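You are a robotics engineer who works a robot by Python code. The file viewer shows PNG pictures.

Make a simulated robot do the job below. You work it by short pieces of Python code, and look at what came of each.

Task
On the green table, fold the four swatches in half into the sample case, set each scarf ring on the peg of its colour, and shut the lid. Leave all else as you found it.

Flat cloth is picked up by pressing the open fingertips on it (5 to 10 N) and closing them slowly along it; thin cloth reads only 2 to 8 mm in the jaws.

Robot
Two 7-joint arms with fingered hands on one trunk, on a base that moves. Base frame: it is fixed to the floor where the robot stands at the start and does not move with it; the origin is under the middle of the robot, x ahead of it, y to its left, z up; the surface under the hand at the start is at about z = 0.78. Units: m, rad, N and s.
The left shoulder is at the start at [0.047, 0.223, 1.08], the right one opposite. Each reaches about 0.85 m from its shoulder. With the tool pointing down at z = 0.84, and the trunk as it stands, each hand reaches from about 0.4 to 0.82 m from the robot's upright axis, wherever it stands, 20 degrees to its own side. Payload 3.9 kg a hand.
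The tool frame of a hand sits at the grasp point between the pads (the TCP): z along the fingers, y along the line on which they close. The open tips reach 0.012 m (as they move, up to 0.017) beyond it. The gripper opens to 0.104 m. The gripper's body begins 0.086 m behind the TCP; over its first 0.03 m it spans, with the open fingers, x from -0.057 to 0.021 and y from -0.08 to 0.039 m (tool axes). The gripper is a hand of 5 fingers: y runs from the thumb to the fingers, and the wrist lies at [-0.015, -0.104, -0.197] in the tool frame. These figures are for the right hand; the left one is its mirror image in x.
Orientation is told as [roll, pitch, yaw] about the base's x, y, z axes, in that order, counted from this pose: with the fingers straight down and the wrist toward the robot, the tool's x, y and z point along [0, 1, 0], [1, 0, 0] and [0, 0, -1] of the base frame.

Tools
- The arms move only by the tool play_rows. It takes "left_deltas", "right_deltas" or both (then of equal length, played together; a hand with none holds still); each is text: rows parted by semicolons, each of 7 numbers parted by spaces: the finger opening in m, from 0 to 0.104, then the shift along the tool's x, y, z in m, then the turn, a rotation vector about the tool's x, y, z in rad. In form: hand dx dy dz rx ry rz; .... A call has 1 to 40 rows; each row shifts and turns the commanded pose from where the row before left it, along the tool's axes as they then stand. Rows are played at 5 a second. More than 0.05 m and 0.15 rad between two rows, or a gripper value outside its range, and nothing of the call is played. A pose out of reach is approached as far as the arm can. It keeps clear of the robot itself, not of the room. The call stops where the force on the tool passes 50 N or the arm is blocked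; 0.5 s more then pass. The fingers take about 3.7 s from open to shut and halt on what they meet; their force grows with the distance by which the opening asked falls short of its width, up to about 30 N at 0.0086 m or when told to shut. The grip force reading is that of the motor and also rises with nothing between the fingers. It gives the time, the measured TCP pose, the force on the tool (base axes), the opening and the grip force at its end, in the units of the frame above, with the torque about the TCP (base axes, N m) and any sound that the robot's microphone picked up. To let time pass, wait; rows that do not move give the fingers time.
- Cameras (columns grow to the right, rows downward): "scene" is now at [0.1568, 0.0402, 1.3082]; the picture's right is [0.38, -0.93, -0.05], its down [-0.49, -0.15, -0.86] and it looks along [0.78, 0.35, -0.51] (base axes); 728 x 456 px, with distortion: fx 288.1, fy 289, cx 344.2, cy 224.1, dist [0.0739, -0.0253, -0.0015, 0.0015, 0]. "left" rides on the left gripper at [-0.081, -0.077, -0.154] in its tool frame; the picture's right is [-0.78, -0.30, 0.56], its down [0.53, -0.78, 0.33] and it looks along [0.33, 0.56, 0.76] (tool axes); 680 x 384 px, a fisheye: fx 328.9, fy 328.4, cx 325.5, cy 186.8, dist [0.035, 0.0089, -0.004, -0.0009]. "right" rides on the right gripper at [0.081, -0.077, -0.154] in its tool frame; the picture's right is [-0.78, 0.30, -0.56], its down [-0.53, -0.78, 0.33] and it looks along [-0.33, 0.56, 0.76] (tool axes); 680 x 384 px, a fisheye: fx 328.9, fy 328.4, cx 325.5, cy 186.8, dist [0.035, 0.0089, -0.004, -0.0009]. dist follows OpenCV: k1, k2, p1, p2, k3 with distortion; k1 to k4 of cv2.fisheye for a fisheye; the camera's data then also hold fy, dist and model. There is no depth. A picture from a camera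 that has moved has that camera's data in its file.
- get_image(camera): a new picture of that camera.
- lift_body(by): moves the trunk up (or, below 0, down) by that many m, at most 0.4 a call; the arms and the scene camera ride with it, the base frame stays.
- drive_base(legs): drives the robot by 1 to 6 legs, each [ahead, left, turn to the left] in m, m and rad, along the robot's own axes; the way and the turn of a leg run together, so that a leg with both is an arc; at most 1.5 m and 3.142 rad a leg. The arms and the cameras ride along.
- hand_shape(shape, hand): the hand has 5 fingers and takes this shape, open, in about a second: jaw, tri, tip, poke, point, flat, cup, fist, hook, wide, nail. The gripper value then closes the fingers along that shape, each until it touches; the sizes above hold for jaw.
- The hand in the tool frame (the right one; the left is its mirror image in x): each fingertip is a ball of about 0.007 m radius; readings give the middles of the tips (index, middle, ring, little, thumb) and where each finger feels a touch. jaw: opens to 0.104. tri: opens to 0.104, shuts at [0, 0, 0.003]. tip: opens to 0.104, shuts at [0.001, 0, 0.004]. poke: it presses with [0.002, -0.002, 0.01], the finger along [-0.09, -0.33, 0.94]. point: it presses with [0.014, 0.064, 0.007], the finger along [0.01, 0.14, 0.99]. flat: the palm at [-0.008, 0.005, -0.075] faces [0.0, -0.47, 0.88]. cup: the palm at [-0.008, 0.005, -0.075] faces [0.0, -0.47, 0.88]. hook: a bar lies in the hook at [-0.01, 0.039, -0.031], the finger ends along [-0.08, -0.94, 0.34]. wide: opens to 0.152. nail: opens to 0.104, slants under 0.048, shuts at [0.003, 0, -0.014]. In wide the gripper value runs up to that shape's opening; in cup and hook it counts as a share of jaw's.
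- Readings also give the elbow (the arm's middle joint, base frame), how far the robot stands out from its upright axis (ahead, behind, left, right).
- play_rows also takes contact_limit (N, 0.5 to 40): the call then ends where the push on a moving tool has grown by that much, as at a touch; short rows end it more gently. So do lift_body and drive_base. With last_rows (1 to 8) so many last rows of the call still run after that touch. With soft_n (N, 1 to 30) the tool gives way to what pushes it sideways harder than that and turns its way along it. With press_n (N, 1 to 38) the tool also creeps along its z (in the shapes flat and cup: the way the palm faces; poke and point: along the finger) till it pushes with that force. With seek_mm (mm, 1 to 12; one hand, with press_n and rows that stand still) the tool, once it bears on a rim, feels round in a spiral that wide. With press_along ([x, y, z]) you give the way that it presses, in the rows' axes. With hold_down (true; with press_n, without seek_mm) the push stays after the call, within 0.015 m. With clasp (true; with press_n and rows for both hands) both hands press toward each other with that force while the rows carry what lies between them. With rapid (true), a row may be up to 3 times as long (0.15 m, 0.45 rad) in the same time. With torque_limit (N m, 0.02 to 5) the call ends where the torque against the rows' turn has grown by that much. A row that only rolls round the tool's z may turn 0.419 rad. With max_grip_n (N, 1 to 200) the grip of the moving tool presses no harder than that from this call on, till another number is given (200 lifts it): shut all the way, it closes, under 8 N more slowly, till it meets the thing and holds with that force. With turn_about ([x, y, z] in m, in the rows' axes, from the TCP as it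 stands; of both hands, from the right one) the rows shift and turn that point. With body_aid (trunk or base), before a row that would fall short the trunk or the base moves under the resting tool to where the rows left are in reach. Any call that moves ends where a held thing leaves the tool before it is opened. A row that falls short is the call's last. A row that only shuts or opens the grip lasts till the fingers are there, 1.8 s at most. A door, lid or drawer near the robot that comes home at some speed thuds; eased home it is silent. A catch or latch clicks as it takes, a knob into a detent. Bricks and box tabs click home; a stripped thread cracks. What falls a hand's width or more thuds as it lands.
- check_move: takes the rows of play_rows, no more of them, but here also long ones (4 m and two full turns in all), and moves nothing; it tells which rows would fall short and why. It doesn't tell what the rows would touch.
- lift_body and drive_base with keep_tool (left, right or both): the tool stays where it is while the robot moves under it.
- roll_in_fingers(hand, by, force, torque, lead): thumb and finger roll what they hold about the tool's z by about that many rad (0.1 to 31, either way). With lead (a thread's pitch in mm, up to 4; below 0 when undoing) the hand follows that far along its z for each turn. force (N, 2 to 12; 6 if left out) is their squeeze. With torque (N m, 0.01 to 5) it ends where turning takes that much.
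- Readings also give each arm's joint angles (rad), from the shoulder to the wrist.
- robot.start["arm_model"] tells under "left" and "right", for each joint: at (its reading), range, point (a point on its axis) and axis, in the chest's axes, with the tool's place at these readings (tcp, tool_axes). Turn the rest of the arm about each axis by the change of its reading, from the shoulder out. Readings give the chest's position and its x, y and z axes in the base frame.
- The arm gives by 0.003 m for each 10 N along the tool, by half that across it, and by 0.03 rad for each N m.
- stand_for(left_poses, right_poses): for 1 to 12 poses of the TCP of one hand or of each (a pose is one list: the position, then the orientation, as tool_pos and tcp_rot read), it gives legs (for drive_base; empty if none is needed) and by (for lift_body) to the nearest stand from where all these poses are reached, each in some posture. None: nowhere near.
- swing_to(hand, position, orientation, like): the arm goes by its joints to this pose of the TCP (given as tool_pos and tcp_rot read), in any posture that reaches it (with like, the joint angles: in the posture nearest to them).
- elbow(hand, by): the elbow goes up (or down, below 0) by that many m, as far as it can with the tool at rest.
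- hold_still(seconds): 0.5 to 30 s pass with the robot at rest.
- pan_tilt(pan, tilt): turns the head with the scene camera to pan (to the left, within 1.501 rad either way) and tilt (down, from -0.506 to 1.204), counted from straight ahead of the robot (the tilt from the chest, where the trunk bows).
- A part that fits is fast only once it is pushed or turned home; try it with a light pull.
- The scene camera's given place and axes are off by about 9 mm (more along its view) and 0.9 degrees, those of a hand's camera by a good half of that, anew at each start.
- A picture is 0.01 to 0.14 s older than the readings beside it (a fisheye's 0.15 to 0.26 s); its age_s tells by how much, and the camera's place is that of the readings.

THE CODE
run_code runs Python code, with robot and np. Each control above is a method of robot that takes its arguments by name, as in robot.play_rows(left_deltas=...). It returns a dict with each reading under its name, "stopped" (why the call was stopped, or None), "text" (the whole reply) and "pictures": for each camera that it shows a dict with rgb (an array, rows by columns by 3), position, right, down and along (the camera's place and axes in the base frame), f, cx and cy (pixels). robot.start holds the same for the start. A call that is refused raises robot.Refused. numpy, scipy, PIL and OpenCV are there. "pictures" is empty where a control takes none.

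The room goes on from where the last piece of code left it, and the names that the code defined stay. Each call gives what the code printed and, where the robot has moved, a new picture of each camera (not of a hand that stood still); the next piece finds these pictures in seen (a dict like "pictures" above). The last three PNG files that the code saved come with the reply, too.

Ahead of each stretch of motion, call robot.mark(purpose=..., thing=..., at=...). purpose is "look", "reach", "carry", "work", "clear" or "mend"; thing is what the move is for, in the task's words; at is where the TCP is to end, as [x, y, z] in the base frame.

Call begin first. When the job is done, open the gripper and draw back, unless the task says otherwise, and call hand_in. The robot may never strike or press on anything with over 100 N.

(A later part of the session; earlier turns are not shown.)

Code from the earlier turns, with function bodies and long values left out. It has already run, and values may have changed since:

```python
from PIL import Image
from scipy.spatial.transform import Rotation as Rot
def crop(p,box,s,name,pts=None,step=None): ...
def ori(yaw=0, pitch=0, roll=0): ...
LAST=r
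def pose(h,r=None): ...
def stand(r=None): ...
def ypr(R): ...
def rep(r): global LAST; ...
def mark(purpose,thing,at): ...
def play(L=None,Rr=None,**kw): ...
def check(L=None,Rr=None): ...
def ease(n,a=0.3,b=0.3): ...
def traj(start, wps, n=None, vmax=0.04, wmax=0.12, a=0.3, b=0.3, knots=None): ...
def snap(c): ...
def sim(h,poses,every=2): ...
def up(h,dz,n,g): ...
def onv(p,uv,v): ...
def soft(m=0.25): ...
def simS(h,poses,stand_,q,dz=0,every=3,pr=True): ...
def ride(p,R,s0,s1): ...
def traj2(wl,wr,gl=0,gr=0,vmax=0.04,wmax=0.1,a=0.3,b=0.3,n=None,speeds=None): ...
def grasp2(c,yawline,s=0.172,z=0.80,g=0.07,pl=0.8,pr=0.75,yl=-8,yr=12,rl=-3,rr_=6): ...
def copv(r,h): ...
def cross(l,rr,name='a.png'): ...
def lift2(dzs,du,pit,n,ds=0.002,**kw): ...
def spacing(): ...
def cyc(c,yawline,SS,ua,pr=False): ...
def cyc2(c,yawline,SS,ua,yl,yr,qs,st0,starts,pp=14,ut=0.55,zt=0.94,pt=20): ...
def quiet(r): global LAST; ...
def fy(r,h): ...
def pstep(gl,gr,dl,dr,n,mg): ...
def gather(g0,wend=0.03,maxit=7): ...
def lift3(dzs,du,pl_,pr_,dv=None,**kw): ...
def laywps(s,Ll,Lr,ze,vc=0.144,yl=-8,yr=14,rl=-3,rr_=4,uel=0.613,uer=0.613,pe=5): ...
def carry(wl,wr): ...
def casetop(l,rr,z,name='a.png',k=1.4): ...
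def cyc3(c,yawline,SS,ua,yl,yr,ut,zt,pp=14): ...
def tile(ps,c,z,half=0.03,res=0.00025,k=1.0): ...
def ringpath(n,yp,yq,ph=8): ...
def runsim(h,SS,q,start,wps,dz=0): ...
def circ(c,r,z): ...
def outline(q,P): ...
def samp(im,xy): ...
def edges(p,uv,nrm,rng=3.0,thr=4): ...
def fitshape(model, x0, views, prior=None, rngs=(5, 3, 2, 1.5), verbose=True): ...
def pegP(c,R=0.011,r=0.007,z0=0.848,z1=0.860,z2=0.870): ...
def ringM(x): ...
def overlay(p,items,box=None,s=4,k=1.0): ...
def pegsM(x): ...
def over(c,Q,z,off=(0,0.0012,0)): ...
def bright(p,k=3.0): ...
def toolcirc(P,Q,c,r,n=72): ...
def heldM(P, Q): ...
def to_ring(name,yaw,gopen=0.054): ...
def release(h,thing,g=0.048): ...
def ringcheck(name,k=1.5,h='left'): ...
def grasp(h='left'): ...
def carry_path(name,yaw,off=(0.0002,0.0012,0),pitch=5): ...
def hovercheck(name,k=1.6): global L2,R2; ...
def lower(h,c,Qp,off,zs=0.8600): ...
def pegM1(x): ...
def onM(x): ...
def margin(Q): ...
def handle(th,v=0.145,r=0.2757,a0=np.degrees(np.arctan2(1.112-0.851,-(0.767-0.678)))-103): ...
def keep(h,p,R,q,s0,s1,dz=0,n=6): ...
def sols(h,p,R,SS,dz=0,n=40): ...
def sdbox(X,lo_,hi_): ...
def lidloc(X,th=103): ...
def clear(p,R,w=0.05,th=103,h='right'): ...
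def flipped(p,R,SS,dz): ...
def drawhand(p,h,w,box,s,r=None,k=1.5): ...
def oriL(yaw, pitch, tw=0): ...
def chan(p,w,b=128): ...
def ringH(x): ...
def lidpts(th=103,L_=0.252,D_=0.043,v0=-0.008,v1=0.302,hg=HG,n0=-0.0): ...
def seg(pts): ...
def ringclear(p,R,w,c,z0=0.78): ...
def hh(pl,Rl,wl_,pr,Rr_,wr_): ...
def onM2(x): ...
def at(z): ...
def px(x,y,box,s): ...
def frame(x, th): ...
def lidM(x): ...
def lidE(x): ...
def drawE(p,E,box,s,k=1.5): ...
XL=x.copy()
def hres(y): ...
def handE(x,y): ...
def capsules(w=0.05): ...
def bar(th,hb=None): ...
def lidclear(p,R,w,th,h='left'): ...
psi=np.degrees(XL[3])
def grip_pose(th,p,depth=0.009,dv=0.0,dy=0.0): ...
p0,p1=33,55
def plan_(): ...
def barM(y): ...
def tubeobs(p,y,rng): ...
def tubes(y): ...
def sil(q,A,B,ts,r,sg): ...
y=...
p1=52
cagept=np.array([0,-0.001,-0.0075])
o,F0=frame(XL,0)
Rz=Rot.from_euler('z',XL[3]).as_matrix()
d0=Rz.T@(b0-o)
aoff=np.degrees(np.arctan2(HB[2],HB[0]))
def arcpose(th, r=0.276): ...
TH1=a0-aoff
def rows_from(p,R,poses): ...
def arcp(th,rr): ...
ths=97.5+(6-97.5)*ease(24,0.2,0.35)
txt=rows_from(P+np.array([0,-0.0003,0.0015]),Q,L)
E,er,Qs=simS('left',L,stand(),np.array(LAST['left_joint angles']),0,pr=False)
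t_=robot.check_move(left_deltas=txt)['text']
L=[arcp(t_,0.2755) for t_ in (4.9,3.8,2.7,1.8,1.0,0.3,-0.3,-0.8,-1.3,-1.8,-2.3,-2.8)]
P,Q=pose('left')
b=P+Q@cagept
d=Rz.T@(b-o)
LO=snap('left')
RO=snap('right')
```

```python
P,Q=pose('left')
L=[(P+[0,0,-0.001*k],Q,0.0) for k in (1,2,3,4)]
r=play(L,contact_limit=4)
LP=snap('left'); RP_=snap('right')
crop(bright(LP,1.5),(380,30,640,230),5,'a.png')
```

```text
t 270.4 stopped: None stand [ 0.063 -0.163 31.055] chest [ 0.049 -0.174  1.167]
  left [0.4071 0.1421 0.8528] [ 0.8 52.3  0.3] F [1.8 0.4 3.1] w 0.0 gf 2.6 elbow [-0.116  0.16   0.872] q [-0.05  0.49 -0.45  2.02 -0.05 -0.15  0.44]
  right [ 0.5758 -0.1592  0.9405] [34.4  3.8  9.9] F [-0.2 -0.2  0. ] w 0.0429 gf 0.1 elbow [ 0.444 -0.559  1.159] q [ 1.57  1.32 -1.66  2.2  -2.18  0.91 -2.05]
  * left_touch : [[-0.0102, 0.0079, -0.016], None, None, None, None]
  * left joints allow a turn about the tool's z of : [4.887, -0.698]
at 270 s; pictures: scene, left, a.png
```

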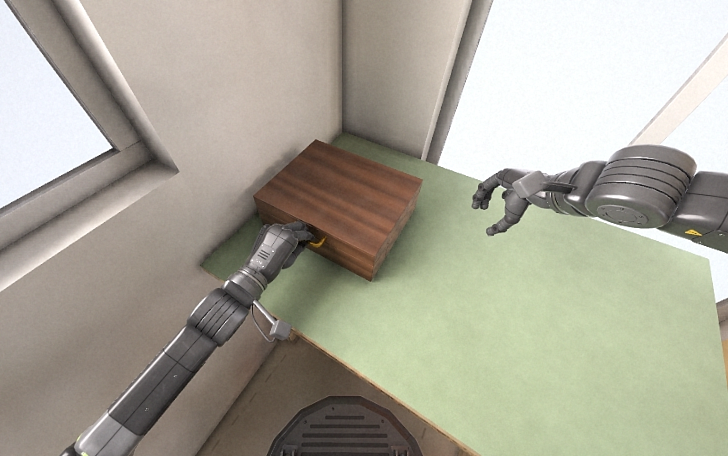

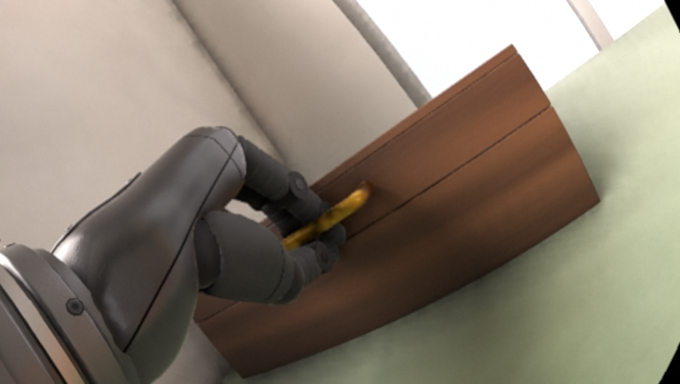

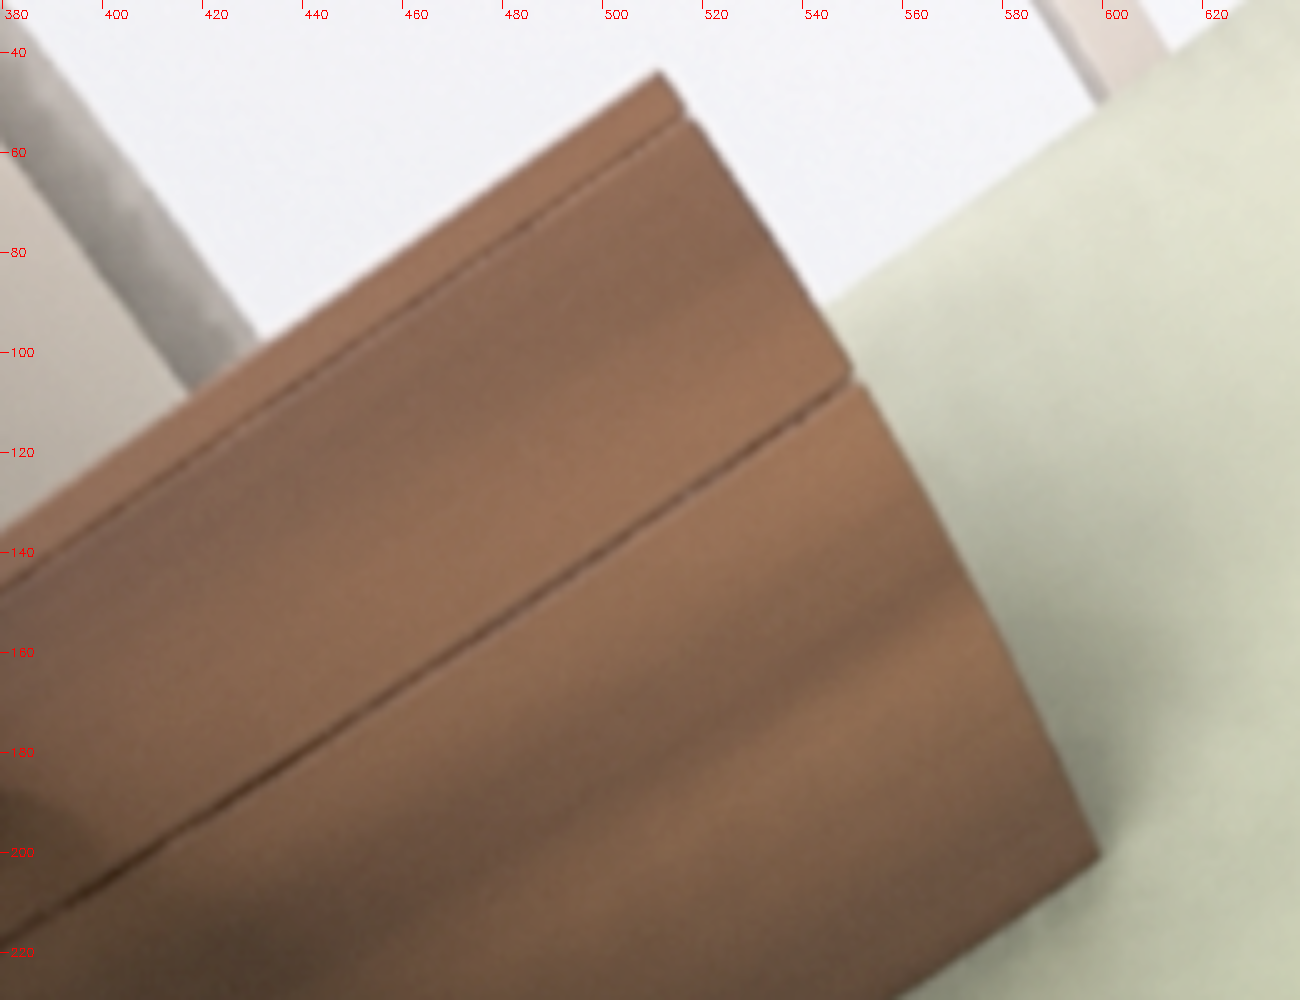

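```python
P,Q=pose('left'); B=np.array([0.3956,P[1],0.8695])
def rel(yb,zb): return B-Q@np.array([0,yb,zb])
fin=np.array([0.325,0.14,0.935]); Qf=ori(5,36,0)
L1=[(rel(0.004,-0.015),Q,0.02),(rel(0.0025,-0.011),Q,0.02),(rel(0.0015,-0.008),Q,0.02),(rel(0.001,-0.006),Q,0.02)]
L2=traj(L1[-1],[(rel(0.0,0.018),Q,0.024),(fin,Qf,0.06)],n=9,a=0.35,b=0.4)
L=L1+L2
print([(lidclear(p,R,w,0)[0][0],lidclear(p,R,w,0)[1][0],round(w,3)) for p,R,w in L])
sim('left',L,4)
if 'every row' in check(L):
    mark('clear','lid',fin); play(L)
    LQ=snap('left'); RQ=snap('right'); SQ=snap('scene')
    crop(bright(SQ,1.3),(190,110,470,320),5,'a.png'); crop(bright(LQ,1.4),(170,60,680,384),3,'b.png')
```

```text
[(-0.0016, 0.0092, 0.02), (0.0006, 0.0082, 0.02), (0.0024, 0.0072, 0.02), (0.0036, 0.0064, 0.02), (0.0062, 0.0047, 0.021), (0.0138, 0.0034, 0.022), (0.0258, 0.0138, 0.027), (0.0421, 0.0315, 0.034), (0.058, 0.0484, 0.042), (0.0713, 0.0625, 0.05), (0.0795, 0.0713, 0.056), (0.0837, 0.0759, 0.059), (0.085, 0.0773, 0.06)]
   left 0 [0.405 0.142 0.857] elbow [-0.117  0.16   0.874] [-0.05  0.5  -0.45  2.03 -0.04 -0.16  0.44] 0.0
   left 4 [0.397 0.142 0.867] elbow [-0.125  0.163  0.878] [-0.06  0.52 -0.43  2.08 -0.03 -0.18  0.45] 0.0
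   left 8 [0.349 0.141 0.91 ] elbow [-0.161  0.184  0.903] [-0.15  0.65 -0.36  2.34  0.02 -0.41  0.49] 0.0
   left 12 [0.325 0.14  0.935] elbow [-0.143  0.216  0.915] [-0.04  0.72 -0.35  2.51  0.18 -0.84  0.5 ] 0.0041
left hand would fall short: row 12 (row 12: joint 4 at its end (1 is at the shoulder); short by 0.003 m and 0.017 rad; the last pose is in reach with the trunk moved by 0.05 m; with body_aid the robot looks for a place from which the rows are in reach)
left fingertips at the last pose, as now bent (base frame): [[0.301, 0.193, 0.933], [0.293, 0.209, 0.932], [0.244, 0.212, 0.983], [0.238, 0.223, 0.987], [0.291, 0.198, 0.93]]
at 270 s; pictures: scene
```

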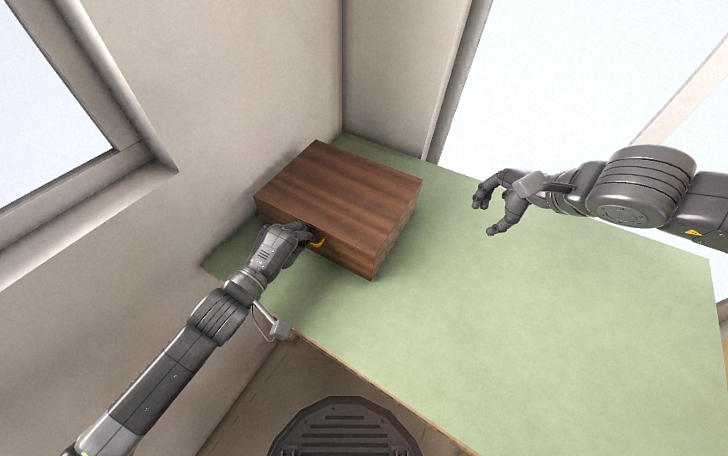

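```python
for fin,Qf in [(np.array([0.30,0.155,0.895]),ori(8,45,0)),(np.array([0.31,0.155,0.895]),ori(6,48,0)),(np.array([0.32,0.15,0.90]),ori(4,48,0))]:
    L2=traj(L1[-1],[(rel(0.0,0.02),Q,0.024),(fin,Qf,0.06)],n=9,a=0.35,b=0.4); L=L1+L2
    E,er,Qs=simS('left',L,stand(),np.array(LAST['left_joint angles']),0,pr=False); print(fin,E[-1].round(3),Qs[-1].round(2),er.max().round(4))
    cl=[(lidclear(p,R,w,0)[0][0],lidclear(p,R,w,0)[1][0]) for p,R,w in L]; print(cl)
    if Qs[:,3].max()<2.47 and E[:,1].max()<0.23 and min(c[1] for c in cl)>0.002 and 'every row' in check(L):
        mark('clear','lid',fin); play(L)
        LQ=snap('left'); RQ=snap('right'); SQ=snap('scene')
        crop(bright(SQ,1.3),(190,110,470,320),5,'a.png'); crop(bright(LQ,1.4),(170,60,680,384),3,'b.png')
        break
```

```text
[0.3   0.155 0.895] [-0.212  0.146  0.912] [-0.4   0.61 -0.21  2.43 -0.05 -0.41  0.48] 0.0001
[(-0.0016, 0.0092), (0.0006, 0.0082), (0.0024, 0.0072), (0.0036, 0.0064), (0.0057, 0.0052), (0.012, 0.0045), (0.0238, 0.0104), (0.0392, 0.0224), (0.0552, 0.0362), (0.0706, 0.0497), (0.082, 0.0598), (0.0889, 0.066), (0.0912, 0.0681)]
every row is in reach
left fingertips at the last pose, as now bent (base frame): [[0.274, 0.203, 0.893], [0.265, 0.219, 0.893], [0.209, 0.217, 0.936], [0.202, 0.228, 0.939], [0.264, 0.208, 0.89]]
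t 274.1 stopped: None stand [ 0.063 -0.163 31.055] chest [ 0.048 -0.174  1.167]
  left [0.3004 0.1552 0.8935] [ 8.3 45.1 -0.3] F [-1.2  0.2 -0.3] w 0.0578 gf 0.1 elbow [-0.212  0.145  0.913] q [-0.4   0.61 -0.2   2.42 -0.04 -0.39  0.48]
  right [ 0.575 -0.159  0.941] [34.4  3.8  9.9] F [-0.2 -0.1  0.1] w 0.0429 gf 0.0 elbow [ 0.444 -0.559  1.159] q [ 1.57  1.32 -1.66  2.2  -2.18  0.91 -2.05]
  * left joints allow a turn about the tool's z of : [0.873, -0.698]
at 274 s; pictures: scene, left, a.png, b.png
```

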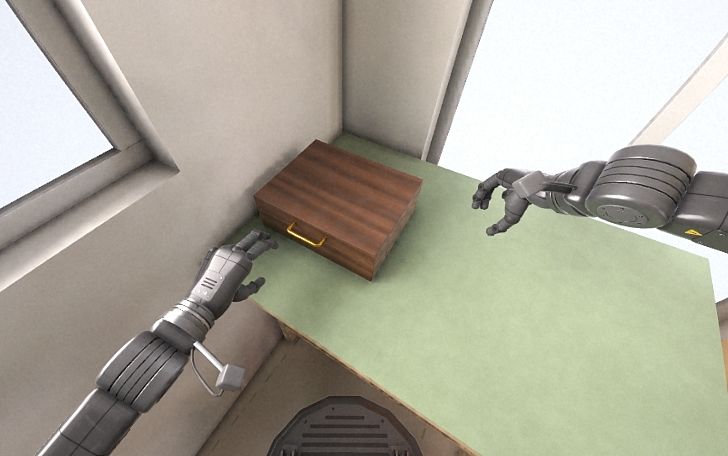

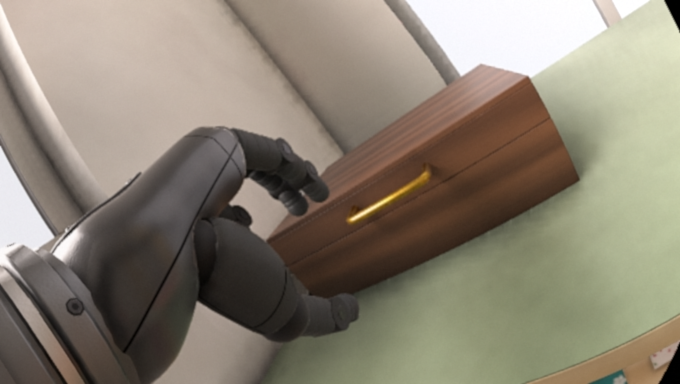

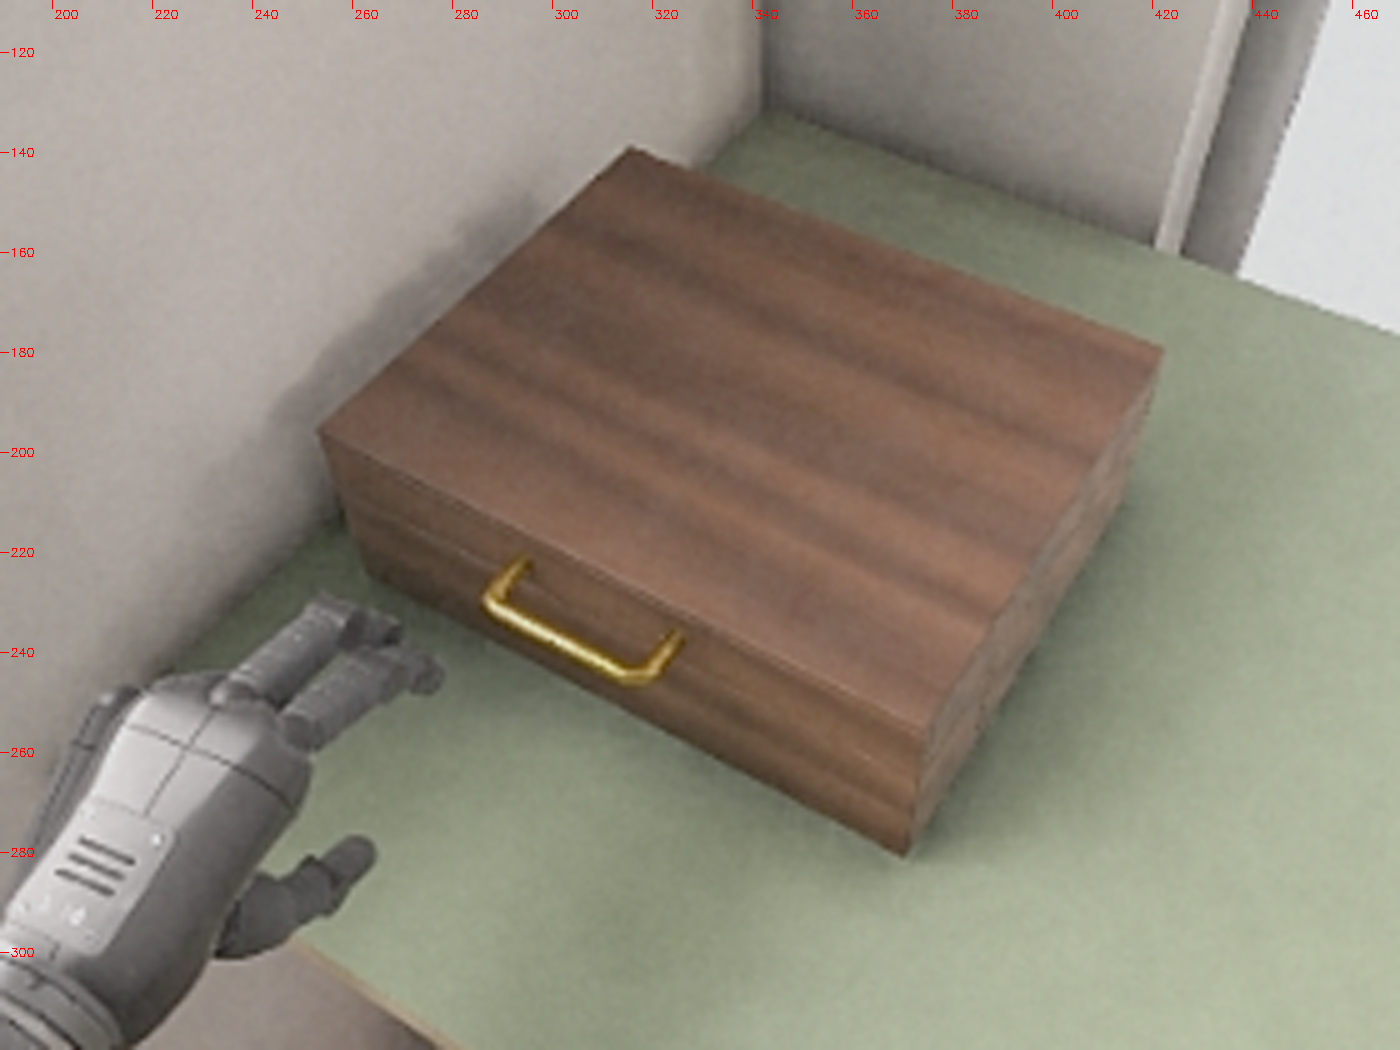

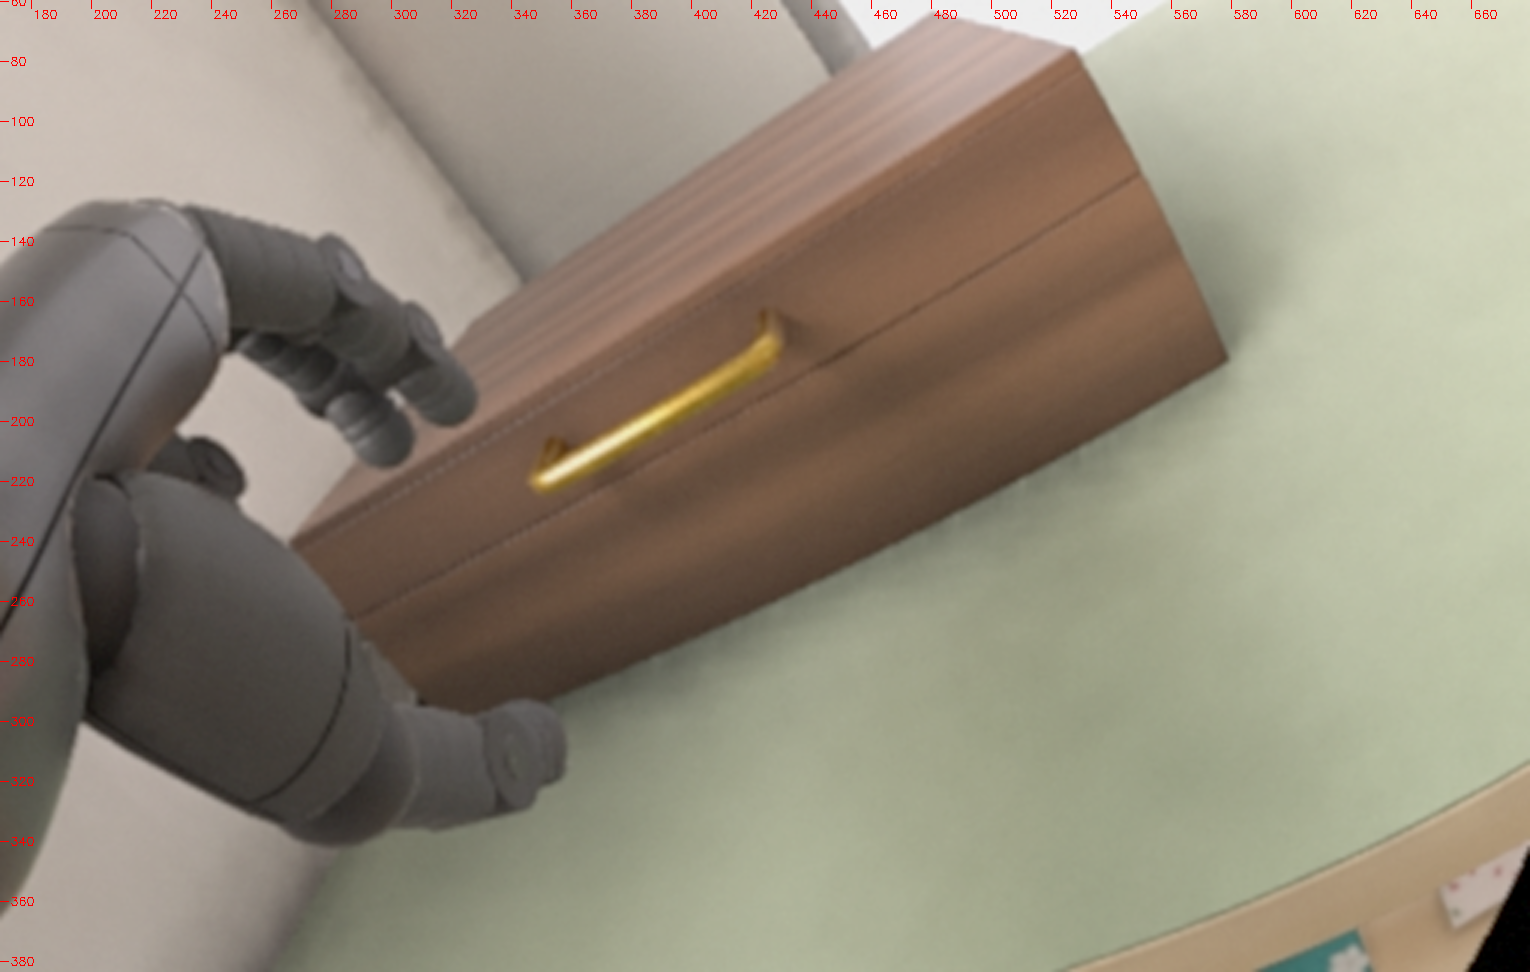

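Request:
hand_in()

```text
Handed in.
```

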